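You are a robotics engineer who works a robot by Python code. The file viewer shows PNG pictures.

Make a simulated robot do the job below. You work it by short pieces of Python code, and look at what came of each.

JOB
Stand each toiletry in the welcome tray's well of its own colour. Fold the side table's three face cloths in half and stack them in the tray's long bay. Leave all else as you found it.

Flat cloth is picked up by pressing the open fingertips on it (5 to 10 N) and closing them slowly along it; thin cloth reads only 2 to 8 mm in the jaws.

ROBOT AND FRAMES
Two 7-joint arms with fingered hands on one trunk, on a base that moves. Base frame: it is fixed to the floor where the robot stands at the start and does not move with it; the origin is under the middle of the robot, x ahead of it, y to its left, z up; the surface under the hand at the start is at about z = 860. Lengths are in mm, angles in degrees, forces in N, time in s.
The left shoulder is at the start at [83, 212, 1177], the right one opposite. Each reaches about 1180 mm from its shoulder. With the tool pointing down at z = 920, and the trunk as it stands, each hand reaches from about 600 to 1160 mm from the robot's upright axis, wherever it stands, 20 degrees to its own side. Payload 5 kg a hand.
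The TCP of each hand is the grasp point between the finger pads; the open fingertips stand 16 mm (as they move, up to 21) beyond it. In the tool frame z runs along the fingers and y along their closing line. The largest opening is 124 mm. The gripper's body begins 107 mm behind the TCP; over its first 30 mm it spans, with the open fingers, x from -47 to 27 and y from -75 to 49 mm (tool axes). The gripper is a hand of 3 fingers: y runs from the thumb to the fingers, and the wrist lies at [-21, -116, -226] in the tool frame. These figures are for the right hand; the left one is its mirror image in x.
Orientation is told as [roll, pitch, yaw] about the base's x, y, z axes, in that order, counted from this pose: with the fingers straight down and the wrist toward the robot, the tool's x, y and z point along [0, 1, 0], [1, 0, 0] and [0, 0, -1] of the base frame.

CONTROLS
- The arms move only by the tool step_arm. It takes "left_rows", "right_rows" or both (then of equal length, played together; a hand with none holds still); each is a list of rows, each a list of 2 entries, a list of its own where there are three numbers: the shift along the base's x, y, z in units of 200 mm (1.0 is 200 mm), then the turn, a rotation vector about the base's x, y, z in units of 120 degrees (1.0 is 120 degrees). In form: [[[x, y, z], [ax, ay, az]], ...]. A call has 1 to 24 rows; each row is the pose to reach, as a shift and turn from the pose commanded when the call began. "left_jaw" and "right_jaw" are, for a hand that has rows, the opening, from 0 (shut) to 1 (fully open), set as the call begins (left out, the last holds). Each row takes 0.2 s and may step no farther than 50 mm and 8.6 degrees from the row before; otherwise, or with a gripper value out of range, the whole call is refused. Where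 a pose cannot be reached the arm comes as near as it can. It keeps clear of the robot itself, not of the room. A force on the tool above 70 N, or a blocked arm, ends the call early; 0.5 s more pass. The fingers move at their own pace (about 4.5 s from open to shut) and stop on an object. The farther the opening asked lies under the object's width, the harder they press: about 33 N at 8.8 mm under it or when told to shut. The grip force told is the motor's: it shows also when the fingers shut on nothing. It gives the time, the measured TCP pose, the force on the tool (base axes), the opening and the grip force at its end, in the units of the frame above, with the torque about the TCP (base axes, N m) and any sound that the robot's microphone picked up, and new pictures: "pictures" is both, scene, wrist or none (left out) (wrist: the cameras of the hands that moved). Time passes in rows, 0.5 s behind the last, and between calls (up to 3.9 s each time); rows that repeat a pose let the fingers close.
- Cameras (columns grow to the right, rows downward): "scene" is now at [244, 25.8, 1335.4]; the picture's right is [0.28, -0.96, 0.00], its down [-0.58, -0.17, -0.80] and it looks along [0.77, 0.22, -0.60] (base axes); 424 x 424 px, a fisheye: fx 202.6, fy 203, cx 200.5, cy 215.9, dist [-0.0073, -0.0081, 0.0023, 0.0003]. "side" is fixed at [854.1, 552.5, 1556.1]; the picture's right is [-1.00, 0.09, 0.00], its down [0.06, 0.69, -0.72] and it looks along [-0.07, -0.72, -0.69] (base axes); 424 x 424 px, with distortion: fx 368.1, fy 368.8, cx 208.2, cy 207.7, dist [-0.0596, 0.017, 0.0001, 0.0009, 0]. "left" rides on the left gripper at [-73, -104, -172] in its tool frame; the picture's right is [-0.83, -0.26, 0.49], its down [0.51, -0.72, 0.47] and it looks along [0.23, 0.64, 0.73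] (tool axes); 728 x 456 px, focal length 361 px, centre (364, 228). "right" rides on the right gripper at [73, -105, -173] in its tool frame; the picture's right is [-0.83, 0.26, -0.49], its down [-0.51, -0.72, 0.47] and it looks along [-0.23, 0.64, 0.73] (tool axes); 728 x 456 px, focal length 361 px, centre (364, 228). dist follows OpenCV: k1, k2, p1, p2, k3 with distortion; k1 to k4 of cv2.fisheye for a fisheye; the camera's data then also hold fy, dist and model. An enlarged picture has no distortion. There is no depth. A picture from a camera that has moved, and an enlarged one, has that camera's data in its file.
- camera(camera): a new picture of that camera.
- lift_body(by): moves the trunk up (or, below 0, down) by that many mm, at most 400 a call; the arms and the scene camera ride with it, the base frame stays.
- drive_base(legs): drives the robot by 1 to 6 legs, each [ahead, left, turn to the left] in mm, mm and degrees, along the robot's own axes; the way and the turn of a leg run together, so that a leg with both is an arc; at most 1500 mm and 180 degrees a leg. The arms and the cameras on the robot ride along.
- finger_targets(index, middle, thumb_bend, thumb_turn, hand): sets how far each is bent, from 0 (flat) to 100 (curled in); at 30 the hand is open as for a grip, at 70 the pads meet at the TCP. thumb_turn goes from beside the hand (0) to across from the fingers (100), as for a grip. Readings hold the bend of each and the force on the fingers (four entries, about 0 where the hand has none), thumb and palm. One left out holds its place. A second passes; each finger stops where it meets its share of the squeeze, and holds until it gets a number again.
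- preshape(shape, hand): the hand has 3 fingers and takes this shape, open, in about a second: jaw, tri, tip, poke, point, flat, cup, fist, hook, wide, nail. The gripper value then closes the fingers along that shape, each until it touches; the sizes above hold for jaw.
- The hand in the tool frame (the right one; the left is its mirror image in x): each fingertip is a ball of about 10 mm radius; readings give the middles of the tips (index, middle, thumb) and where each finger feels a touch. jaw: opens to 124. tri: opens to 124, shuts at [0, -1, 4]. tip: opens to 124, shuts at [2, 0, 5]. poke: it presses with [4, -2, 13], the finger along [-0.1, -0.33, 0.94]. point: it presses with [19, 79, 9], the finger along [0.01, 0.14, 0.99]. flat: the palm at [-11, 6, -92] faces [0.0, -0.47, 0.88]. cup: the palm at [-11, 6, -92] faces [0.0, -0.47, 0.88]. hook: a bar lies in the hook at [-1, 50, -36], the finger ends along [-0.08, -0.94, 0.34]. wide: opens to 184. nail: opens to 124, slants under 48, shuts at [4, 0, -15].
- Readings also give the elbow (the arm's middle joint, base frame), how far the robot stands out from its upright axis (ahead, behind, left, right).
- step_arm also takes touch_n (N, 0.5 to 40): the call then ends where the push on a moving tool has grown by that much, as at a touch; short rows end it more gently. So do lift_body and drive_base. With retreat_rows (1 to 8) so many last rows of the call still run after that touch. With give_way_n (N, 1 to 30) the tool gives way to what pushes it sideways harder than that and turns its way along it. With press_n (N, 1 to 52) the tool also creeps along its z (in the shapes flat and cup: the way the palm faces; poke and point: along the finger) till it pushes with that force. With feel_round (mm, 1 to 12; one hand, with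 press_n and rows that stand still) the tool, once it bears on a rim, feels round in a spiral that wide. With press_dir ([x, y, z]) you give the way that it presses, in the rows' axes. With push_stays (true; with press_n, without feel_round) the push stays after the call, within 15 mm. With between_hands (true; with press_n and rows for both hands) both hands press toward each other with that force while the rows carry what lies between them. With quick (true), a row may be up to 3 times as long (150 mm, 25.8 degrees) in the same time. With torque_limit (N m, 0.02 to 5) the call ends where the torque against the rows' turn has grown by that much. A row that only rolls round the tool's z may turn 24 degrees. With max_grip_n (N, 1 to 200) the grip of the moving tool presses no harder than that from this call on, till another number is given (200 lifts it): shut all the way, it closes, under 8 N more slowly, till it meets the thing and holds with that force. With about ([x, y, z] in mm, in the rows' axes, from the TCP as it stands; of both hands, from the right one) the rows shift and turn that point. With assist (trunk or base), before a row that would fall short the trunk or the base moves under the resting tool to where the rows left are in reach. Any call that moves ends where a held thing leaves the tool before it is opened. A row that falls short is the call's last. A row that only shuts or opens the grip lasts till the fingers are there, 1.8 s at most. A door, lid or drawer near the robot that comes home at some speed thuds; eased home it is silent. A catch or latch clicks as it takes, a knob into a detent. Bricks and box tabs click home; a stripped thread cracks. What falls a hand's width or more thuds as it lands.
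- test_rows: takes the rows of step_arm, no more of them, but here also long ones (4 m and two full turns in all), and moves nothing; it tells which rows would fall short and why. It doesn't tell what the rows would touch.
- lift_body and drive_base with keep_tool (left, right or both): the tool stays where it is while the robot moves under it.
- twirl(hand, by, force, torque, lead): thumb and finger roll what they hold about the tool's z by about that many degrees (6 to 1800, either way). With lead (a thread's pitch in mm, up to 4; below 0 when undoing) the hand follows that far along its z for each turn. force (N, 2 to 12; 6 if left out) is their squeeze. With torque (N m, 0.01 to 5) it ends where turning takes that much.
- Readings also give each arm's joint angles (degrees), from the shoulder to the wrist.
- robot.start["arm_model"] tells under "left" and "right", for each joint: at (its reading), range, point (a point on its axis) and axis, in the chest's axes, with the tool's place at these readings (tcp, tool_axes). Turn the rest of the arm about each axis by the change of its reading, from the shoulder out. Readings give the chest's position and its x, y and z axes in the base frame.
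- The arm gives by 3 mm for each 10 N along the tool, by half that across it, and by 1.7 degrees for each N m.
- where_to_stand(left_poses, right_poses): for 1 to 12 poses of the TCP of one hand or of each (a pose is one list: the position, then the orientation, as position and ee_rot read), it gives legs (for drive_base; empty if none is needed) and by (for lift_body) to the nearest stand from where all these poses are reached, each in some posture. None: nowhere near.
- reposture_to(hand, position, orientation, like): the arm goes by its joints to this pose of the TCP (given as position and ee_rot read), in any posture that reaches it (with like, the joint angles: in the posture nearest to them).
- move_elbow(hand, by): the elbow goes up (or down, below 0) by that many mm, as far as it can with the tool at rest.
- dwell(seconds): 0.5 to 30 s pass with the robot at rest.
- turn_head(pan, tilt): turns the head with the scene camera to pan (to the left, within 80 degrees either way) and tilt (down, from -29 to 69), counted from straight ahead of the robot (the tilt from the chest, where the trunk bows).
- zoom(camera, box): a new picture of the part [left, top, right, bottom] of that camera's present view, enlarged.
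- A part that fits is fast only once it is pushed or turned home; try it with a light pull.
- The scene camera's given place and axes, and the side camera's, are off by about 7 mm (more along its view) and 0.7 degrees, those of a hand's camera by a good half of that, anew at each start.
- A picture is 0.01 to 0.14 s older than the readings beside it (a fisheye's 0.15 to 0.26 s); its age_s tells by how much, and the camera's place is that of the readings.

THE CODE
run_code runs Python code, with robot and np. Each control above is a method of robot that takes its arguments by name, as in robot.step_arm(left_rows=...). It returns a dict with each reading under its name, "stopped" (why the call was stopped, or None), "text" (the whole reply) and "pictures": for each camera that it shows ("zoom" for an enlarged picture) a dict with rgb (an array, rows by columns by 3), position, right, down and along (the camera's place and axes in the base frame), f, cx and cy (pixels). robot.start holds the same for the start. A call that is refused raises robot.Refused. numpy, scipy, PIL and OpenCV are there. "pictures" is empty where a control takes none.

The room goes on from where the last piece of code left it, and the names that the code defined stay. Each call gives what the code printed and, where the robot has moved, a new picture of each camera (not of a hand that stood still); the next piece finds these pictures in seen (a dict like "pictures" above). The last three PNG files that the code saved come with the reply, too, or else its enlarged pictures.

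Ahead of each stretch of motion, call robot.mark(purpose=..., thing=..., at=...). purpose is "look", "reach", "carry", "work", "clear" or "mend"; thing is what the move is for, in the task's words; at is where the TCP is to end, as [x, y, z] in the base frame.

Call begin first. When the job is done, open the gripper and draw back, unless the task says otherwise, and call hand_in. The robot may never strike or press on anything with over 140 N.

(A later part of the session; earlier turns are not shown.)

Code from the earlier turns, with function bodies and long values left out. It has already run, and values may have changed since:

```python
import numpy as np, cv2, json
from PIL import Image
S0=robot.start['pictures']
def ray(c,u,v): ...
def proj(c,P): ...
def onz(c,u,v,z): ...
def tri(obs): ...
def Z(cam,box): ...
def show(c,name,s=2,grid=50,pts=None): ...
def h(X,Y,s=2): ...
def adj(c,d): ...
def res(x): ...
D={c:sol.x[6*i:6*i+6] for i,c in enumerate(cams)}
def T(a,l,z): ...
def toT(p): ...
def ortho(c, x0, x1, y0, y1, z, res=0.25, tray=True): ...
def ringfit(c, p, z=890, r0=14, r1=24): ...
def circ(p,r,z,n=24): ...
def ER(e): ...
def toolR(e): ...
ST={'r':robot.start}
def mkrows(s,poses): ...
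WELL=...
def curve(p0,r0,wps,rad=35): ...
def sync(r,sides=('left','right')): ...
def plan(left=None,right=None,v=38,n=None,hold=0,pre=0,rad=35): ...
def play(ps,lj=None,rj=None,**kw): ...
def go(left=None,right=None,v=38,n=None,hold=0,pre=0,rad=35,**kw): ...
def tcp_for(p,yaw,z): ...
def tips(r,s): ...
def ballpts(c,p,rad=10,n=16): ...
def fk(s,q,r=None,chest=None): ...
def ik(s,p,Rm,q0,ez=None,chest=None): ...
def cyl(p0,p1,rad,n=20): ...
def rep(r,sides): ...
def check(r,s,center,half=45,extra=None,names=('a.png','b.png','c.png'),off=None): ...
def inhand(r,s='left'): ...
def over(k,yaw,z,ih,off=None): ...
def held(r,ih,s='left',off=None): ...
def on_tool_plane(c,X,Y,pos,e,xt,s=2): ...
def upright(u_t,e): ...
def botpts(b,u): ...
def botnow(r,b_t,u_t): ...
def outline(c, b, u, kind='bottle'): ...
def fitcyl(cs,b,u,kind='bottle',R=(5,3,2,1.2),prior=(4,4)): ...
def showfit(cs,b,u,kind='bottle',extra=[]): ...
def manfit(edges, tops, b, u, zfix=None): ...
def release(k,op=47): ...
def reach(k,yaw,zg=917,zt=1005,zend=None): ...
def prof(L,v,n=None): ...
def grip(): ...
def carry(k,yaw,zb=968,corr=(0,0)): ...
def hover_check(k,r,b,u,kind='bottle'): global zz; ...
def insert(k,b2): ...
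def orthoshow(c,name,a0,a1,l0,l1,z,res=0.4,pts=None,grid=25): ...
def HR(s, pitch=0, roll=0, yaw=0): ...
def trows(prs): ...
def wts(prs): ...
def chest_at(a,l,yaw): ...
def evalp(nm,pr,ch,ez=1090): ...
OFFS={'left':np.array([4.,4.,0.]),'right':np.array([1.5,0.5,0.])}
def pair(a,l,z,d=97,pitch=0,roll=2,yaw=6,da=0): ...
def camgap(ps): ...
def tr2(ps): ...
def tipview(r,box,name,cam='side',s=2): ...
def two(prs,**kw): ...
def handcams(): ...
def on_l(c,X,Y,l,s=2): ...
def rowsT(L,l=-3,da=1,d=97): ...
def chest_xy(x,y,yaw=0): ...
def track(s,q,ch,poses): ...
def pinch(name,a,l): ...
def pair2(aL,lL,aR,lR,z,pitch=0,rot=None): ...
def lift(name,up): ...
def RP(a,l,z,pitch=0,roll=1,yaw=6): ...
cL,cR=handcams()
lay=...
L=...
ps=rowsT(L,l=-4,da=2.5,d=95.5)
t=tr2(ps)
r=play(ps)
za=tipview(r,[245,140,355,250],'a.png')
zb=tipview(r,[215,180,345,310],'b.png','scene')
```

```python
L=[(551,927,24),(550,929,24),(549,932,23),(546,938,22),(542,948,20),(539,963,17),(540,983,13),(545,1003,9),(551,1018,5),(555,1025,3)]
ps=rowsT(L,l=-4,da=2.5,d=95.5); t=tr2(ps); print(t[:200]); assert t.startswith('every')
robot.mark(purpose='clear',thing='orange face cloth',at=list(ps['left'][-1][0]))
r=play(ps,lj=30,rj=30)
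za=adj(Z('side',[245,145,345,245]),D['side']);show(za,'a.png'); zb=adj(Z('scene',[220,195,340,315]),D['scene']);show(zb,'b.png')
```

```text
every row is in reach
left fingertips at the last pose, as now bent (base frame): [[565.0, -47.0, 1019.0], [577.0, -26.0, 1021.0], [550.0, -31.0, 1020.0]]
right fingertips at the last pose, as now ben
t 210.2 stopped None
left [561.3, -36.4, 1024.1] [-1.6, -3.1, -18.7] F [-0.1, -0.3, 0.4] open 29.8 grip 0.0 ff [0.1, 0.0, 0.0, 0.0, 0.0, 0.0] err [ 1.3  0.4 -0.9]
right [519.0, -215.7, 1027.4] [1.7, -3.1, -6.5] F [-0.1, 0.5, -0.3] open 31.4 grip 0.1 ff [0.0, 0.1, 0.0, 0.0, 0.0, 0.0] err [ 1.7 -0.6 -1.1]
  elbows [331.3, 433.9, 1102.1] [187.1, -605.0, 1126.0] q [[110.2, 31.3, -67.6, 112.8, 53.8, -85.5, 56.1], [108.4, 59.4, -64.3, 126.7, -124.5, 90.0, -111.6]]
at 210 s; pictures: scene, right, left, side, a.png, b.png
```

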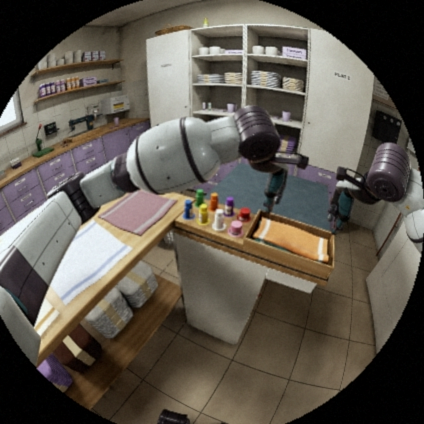

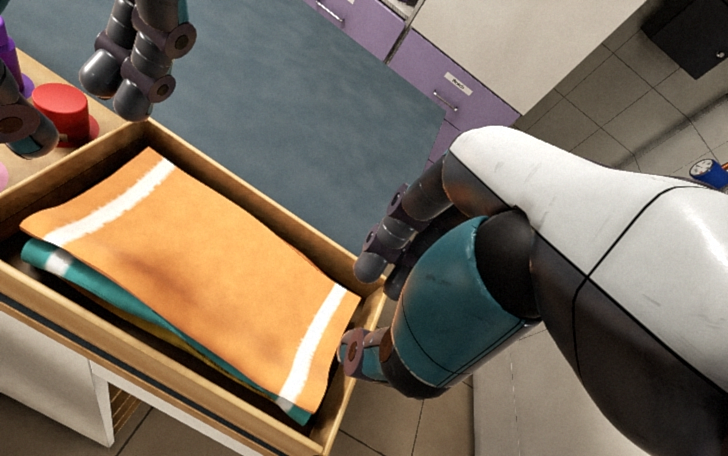

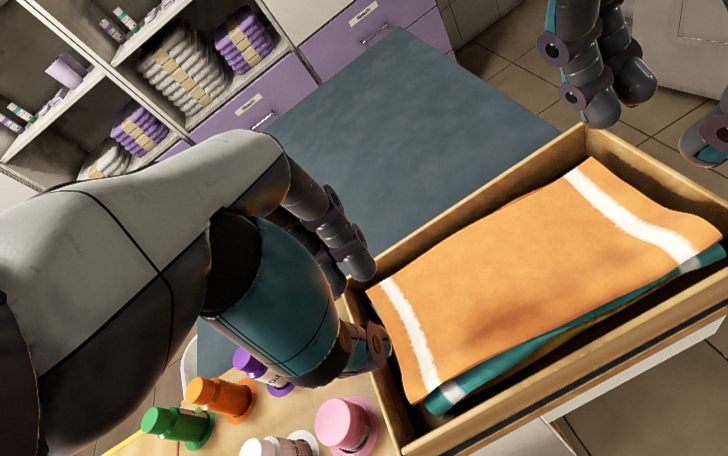

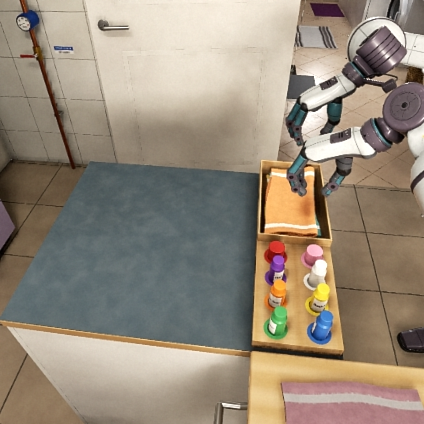

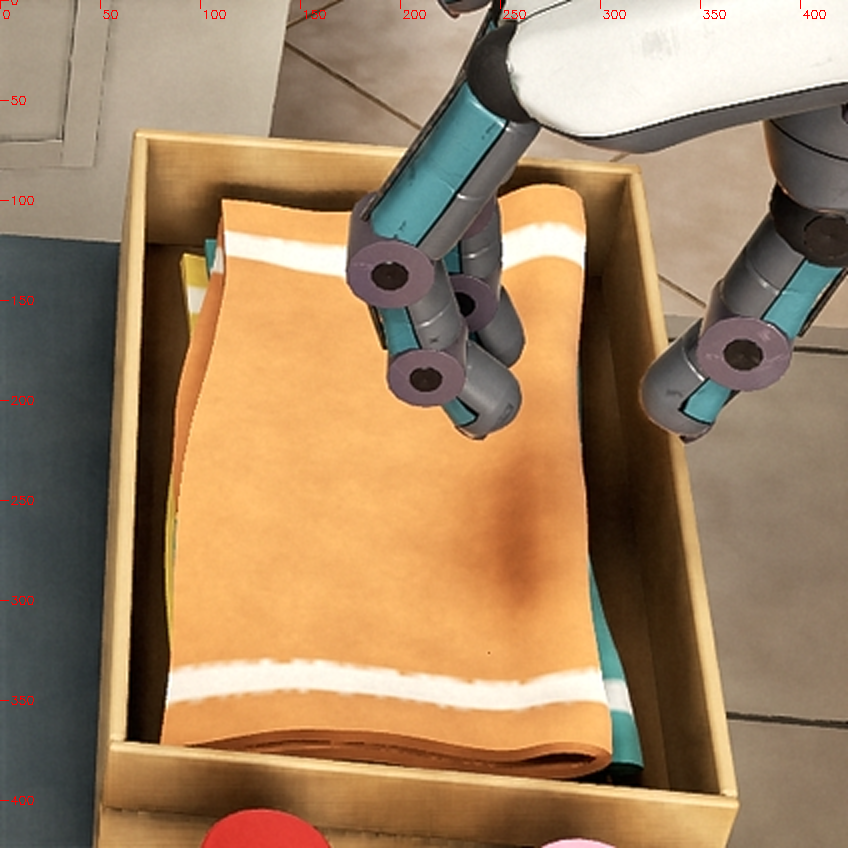

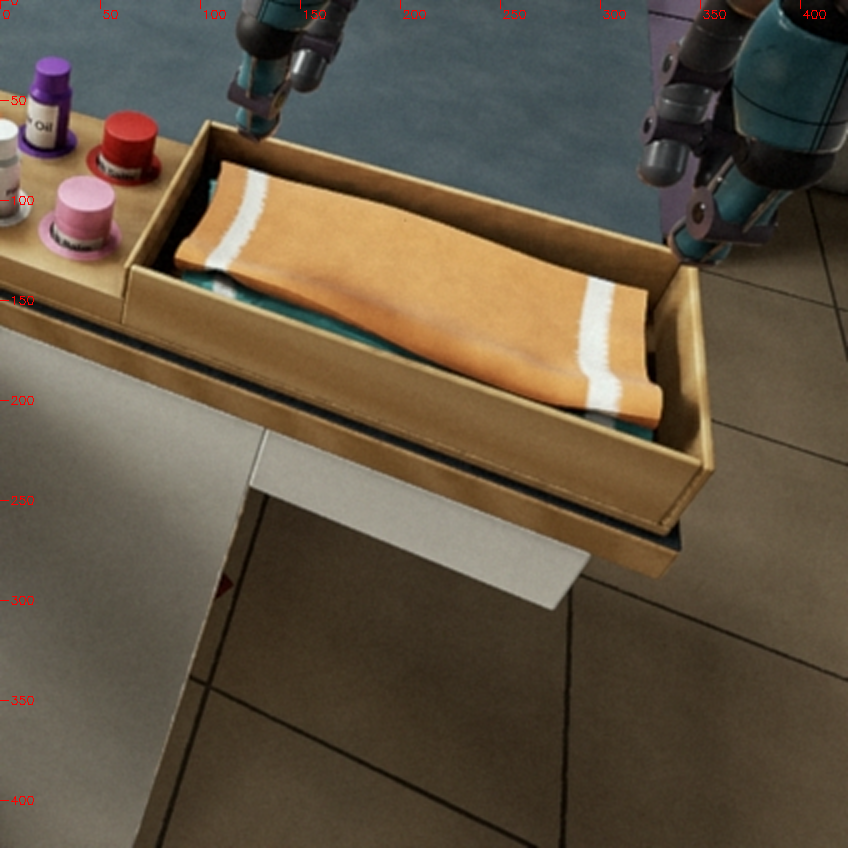

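```python
fin=pair(520,-4,1100,d=170,pitch=0)
ps=two([fin],n=12); t=tr2(ps); print(t[:200]); assert t.startswith('every')
robot.mark(purpose='clear',thing='welcome tray',at=list(fin['left'][0]))
r=play(ps,lj=124,rj=124)
za=adj(Z('side',[205,150,405,365]),D['side'])
show(za,'a.png',pts=np.vstack([circ(WELL[k],17.5 if k in('red','pin') else 11.4,922 if k in('red','pin') else 952,12) for k in WELL]))
now=robot.camera(camera='side')['pictures']['side']
both=np.hstack([S0['side']['rgb'],now['rgb']]); Image.fromarray(cv2.resize(both,None,fx=1.7,fy=1.7,interpolation=cv2.INTER_CUBIC)).save('b.png')
sn=adj(robot.camera(camera='scene')['pictures']['scene'],D['scene']); s0=adj(S0['scene'],D['scene'])
i0=ortho(s0,-100,750,350,900,884,res=1.3)[0]; i1=ortho(sn,-100,750,350,900,884,res=1.3)[0]
Image.fromarray(np.hstack([i0,i1])).save('c.png')
```

```text
every row is in reach
left fingertips at the last pose, as now bent (base frame): [[562.0, 28.0, 1094.0], [569.0, 50.0, 1094.0], [516.0, 52.0, 1095.0]]
right fingertips at the last pose, as now bent (
t 212.9 stopped None
left [541.0, 43.7, 1098.9] [-1.9, -0.3, -18.7] F [0.2, -0.2, 0.0] open 116.8 grip 0.0 ff [0.0, 0.0, 0.0, 0.1, 0.1, 0.0] err [ 1.3 -0.4 -1.1]
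right [469.8, -280.6, 1102.0] [2.1, -0.1, -6.7] F [-0.1, 0.7, -0.4] open 118.4 grip 0.1 ff [0.0, 0.0, 0.0, 0.0, 0.0, 0.0] err [ 0.5  0.1 -1.5]
  elbows [303.0, 489.0, 1139.9] [127.0, -643.0, 1164.1] q [[114.2, 38.7, -61.5, 114.9, 65.4, -89.9, 50.9], [113.7, 68.0, -58.8, 128.1, -110.7, 92.8, -117.6]]
at 215 s; pictures: scene, right, left, side, a.png, b.png, c.png
```

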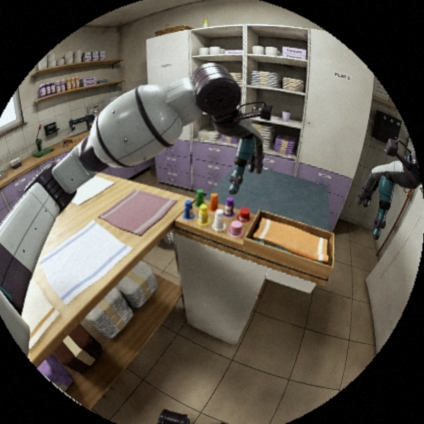

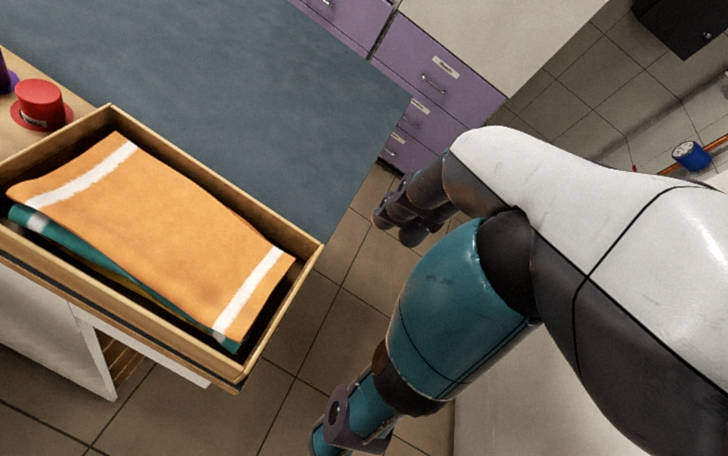

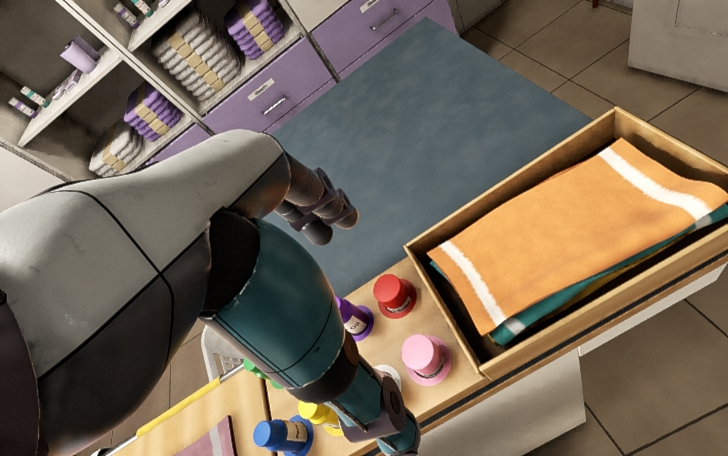

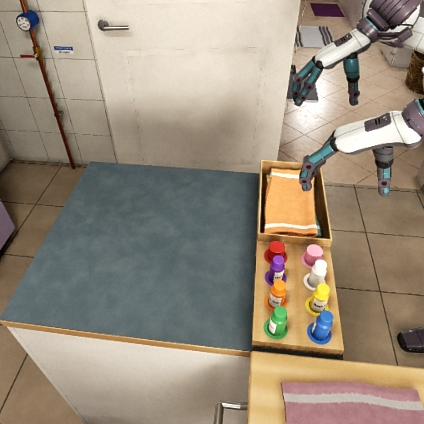

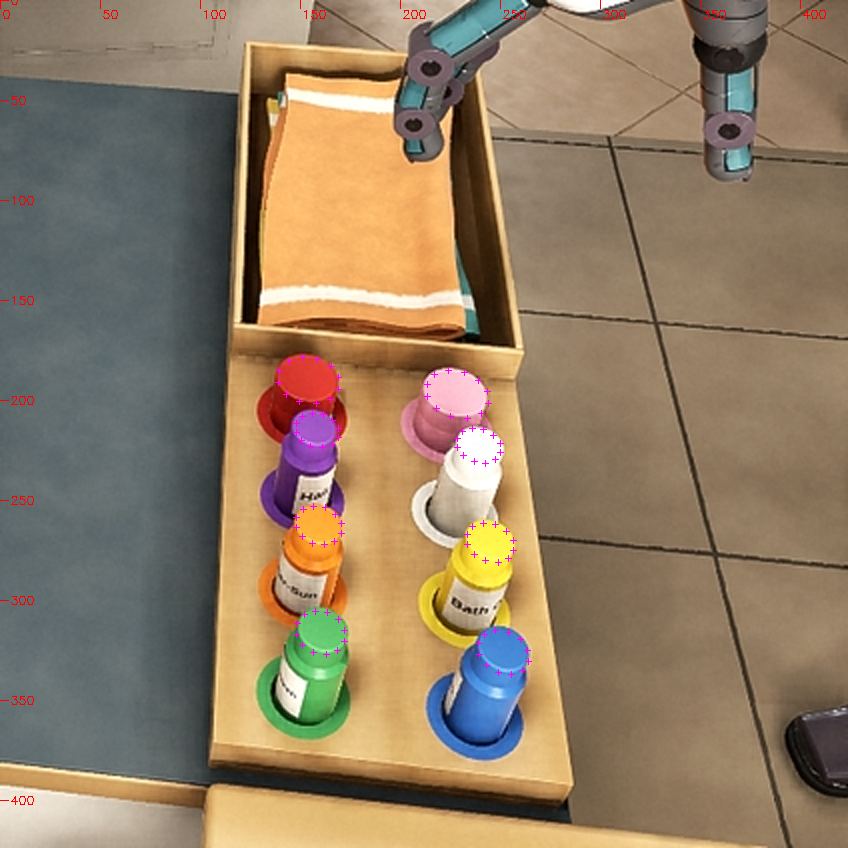

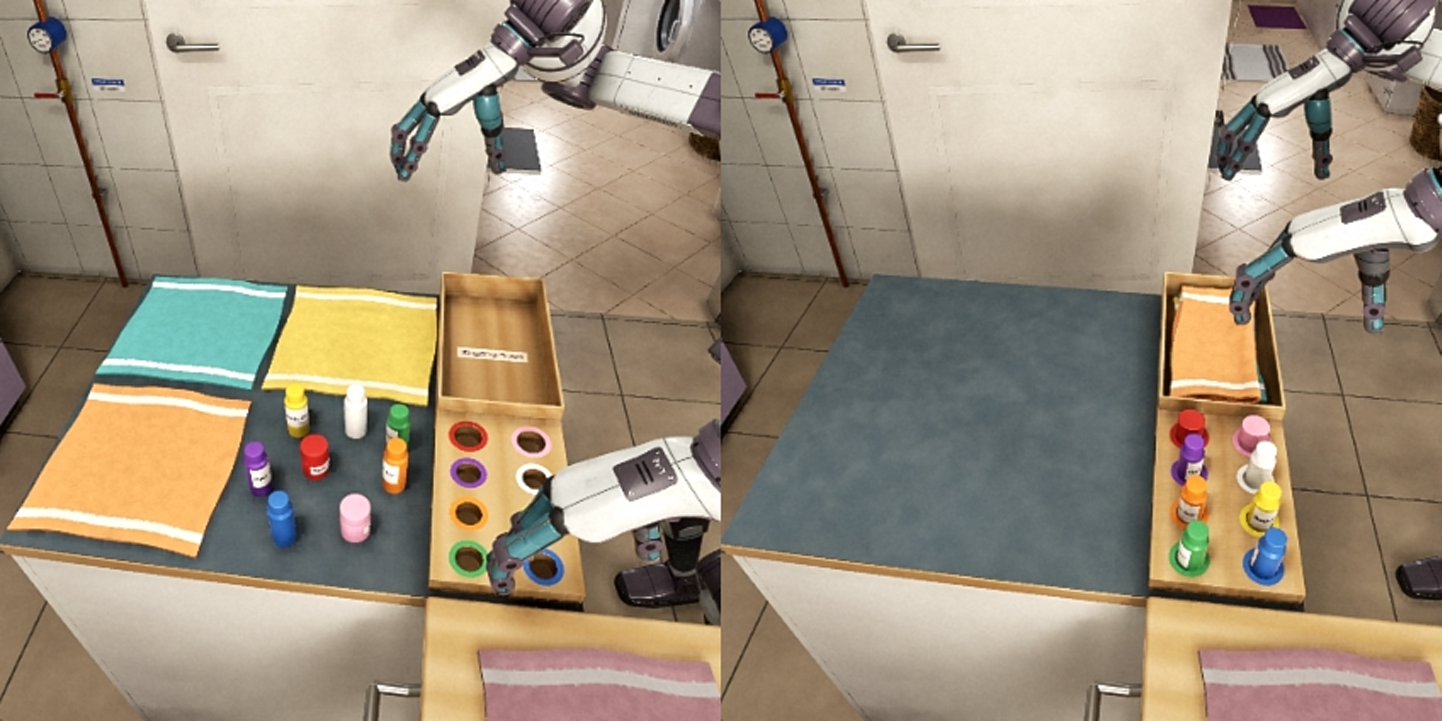

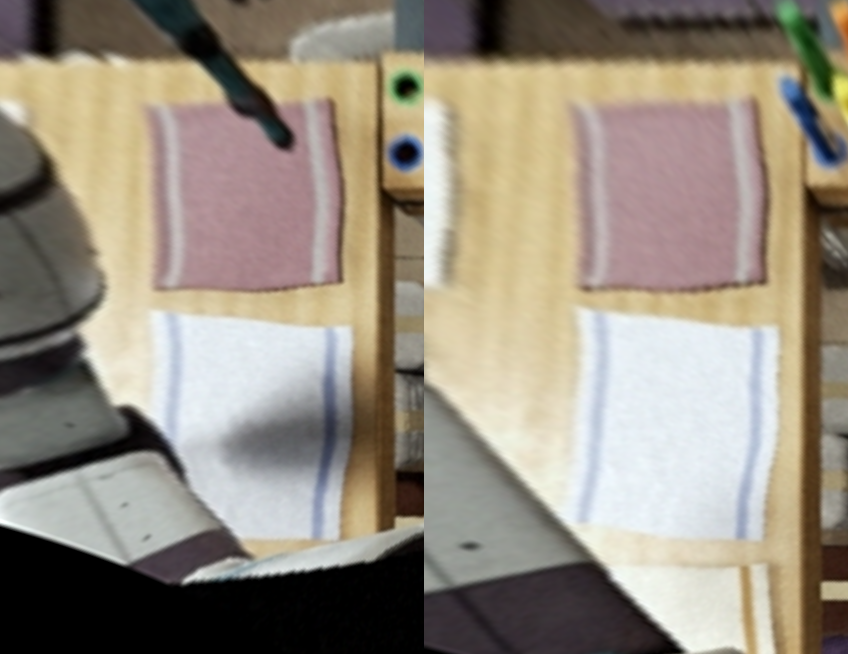

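Request:
hand_in()

```text
Handed in.
```

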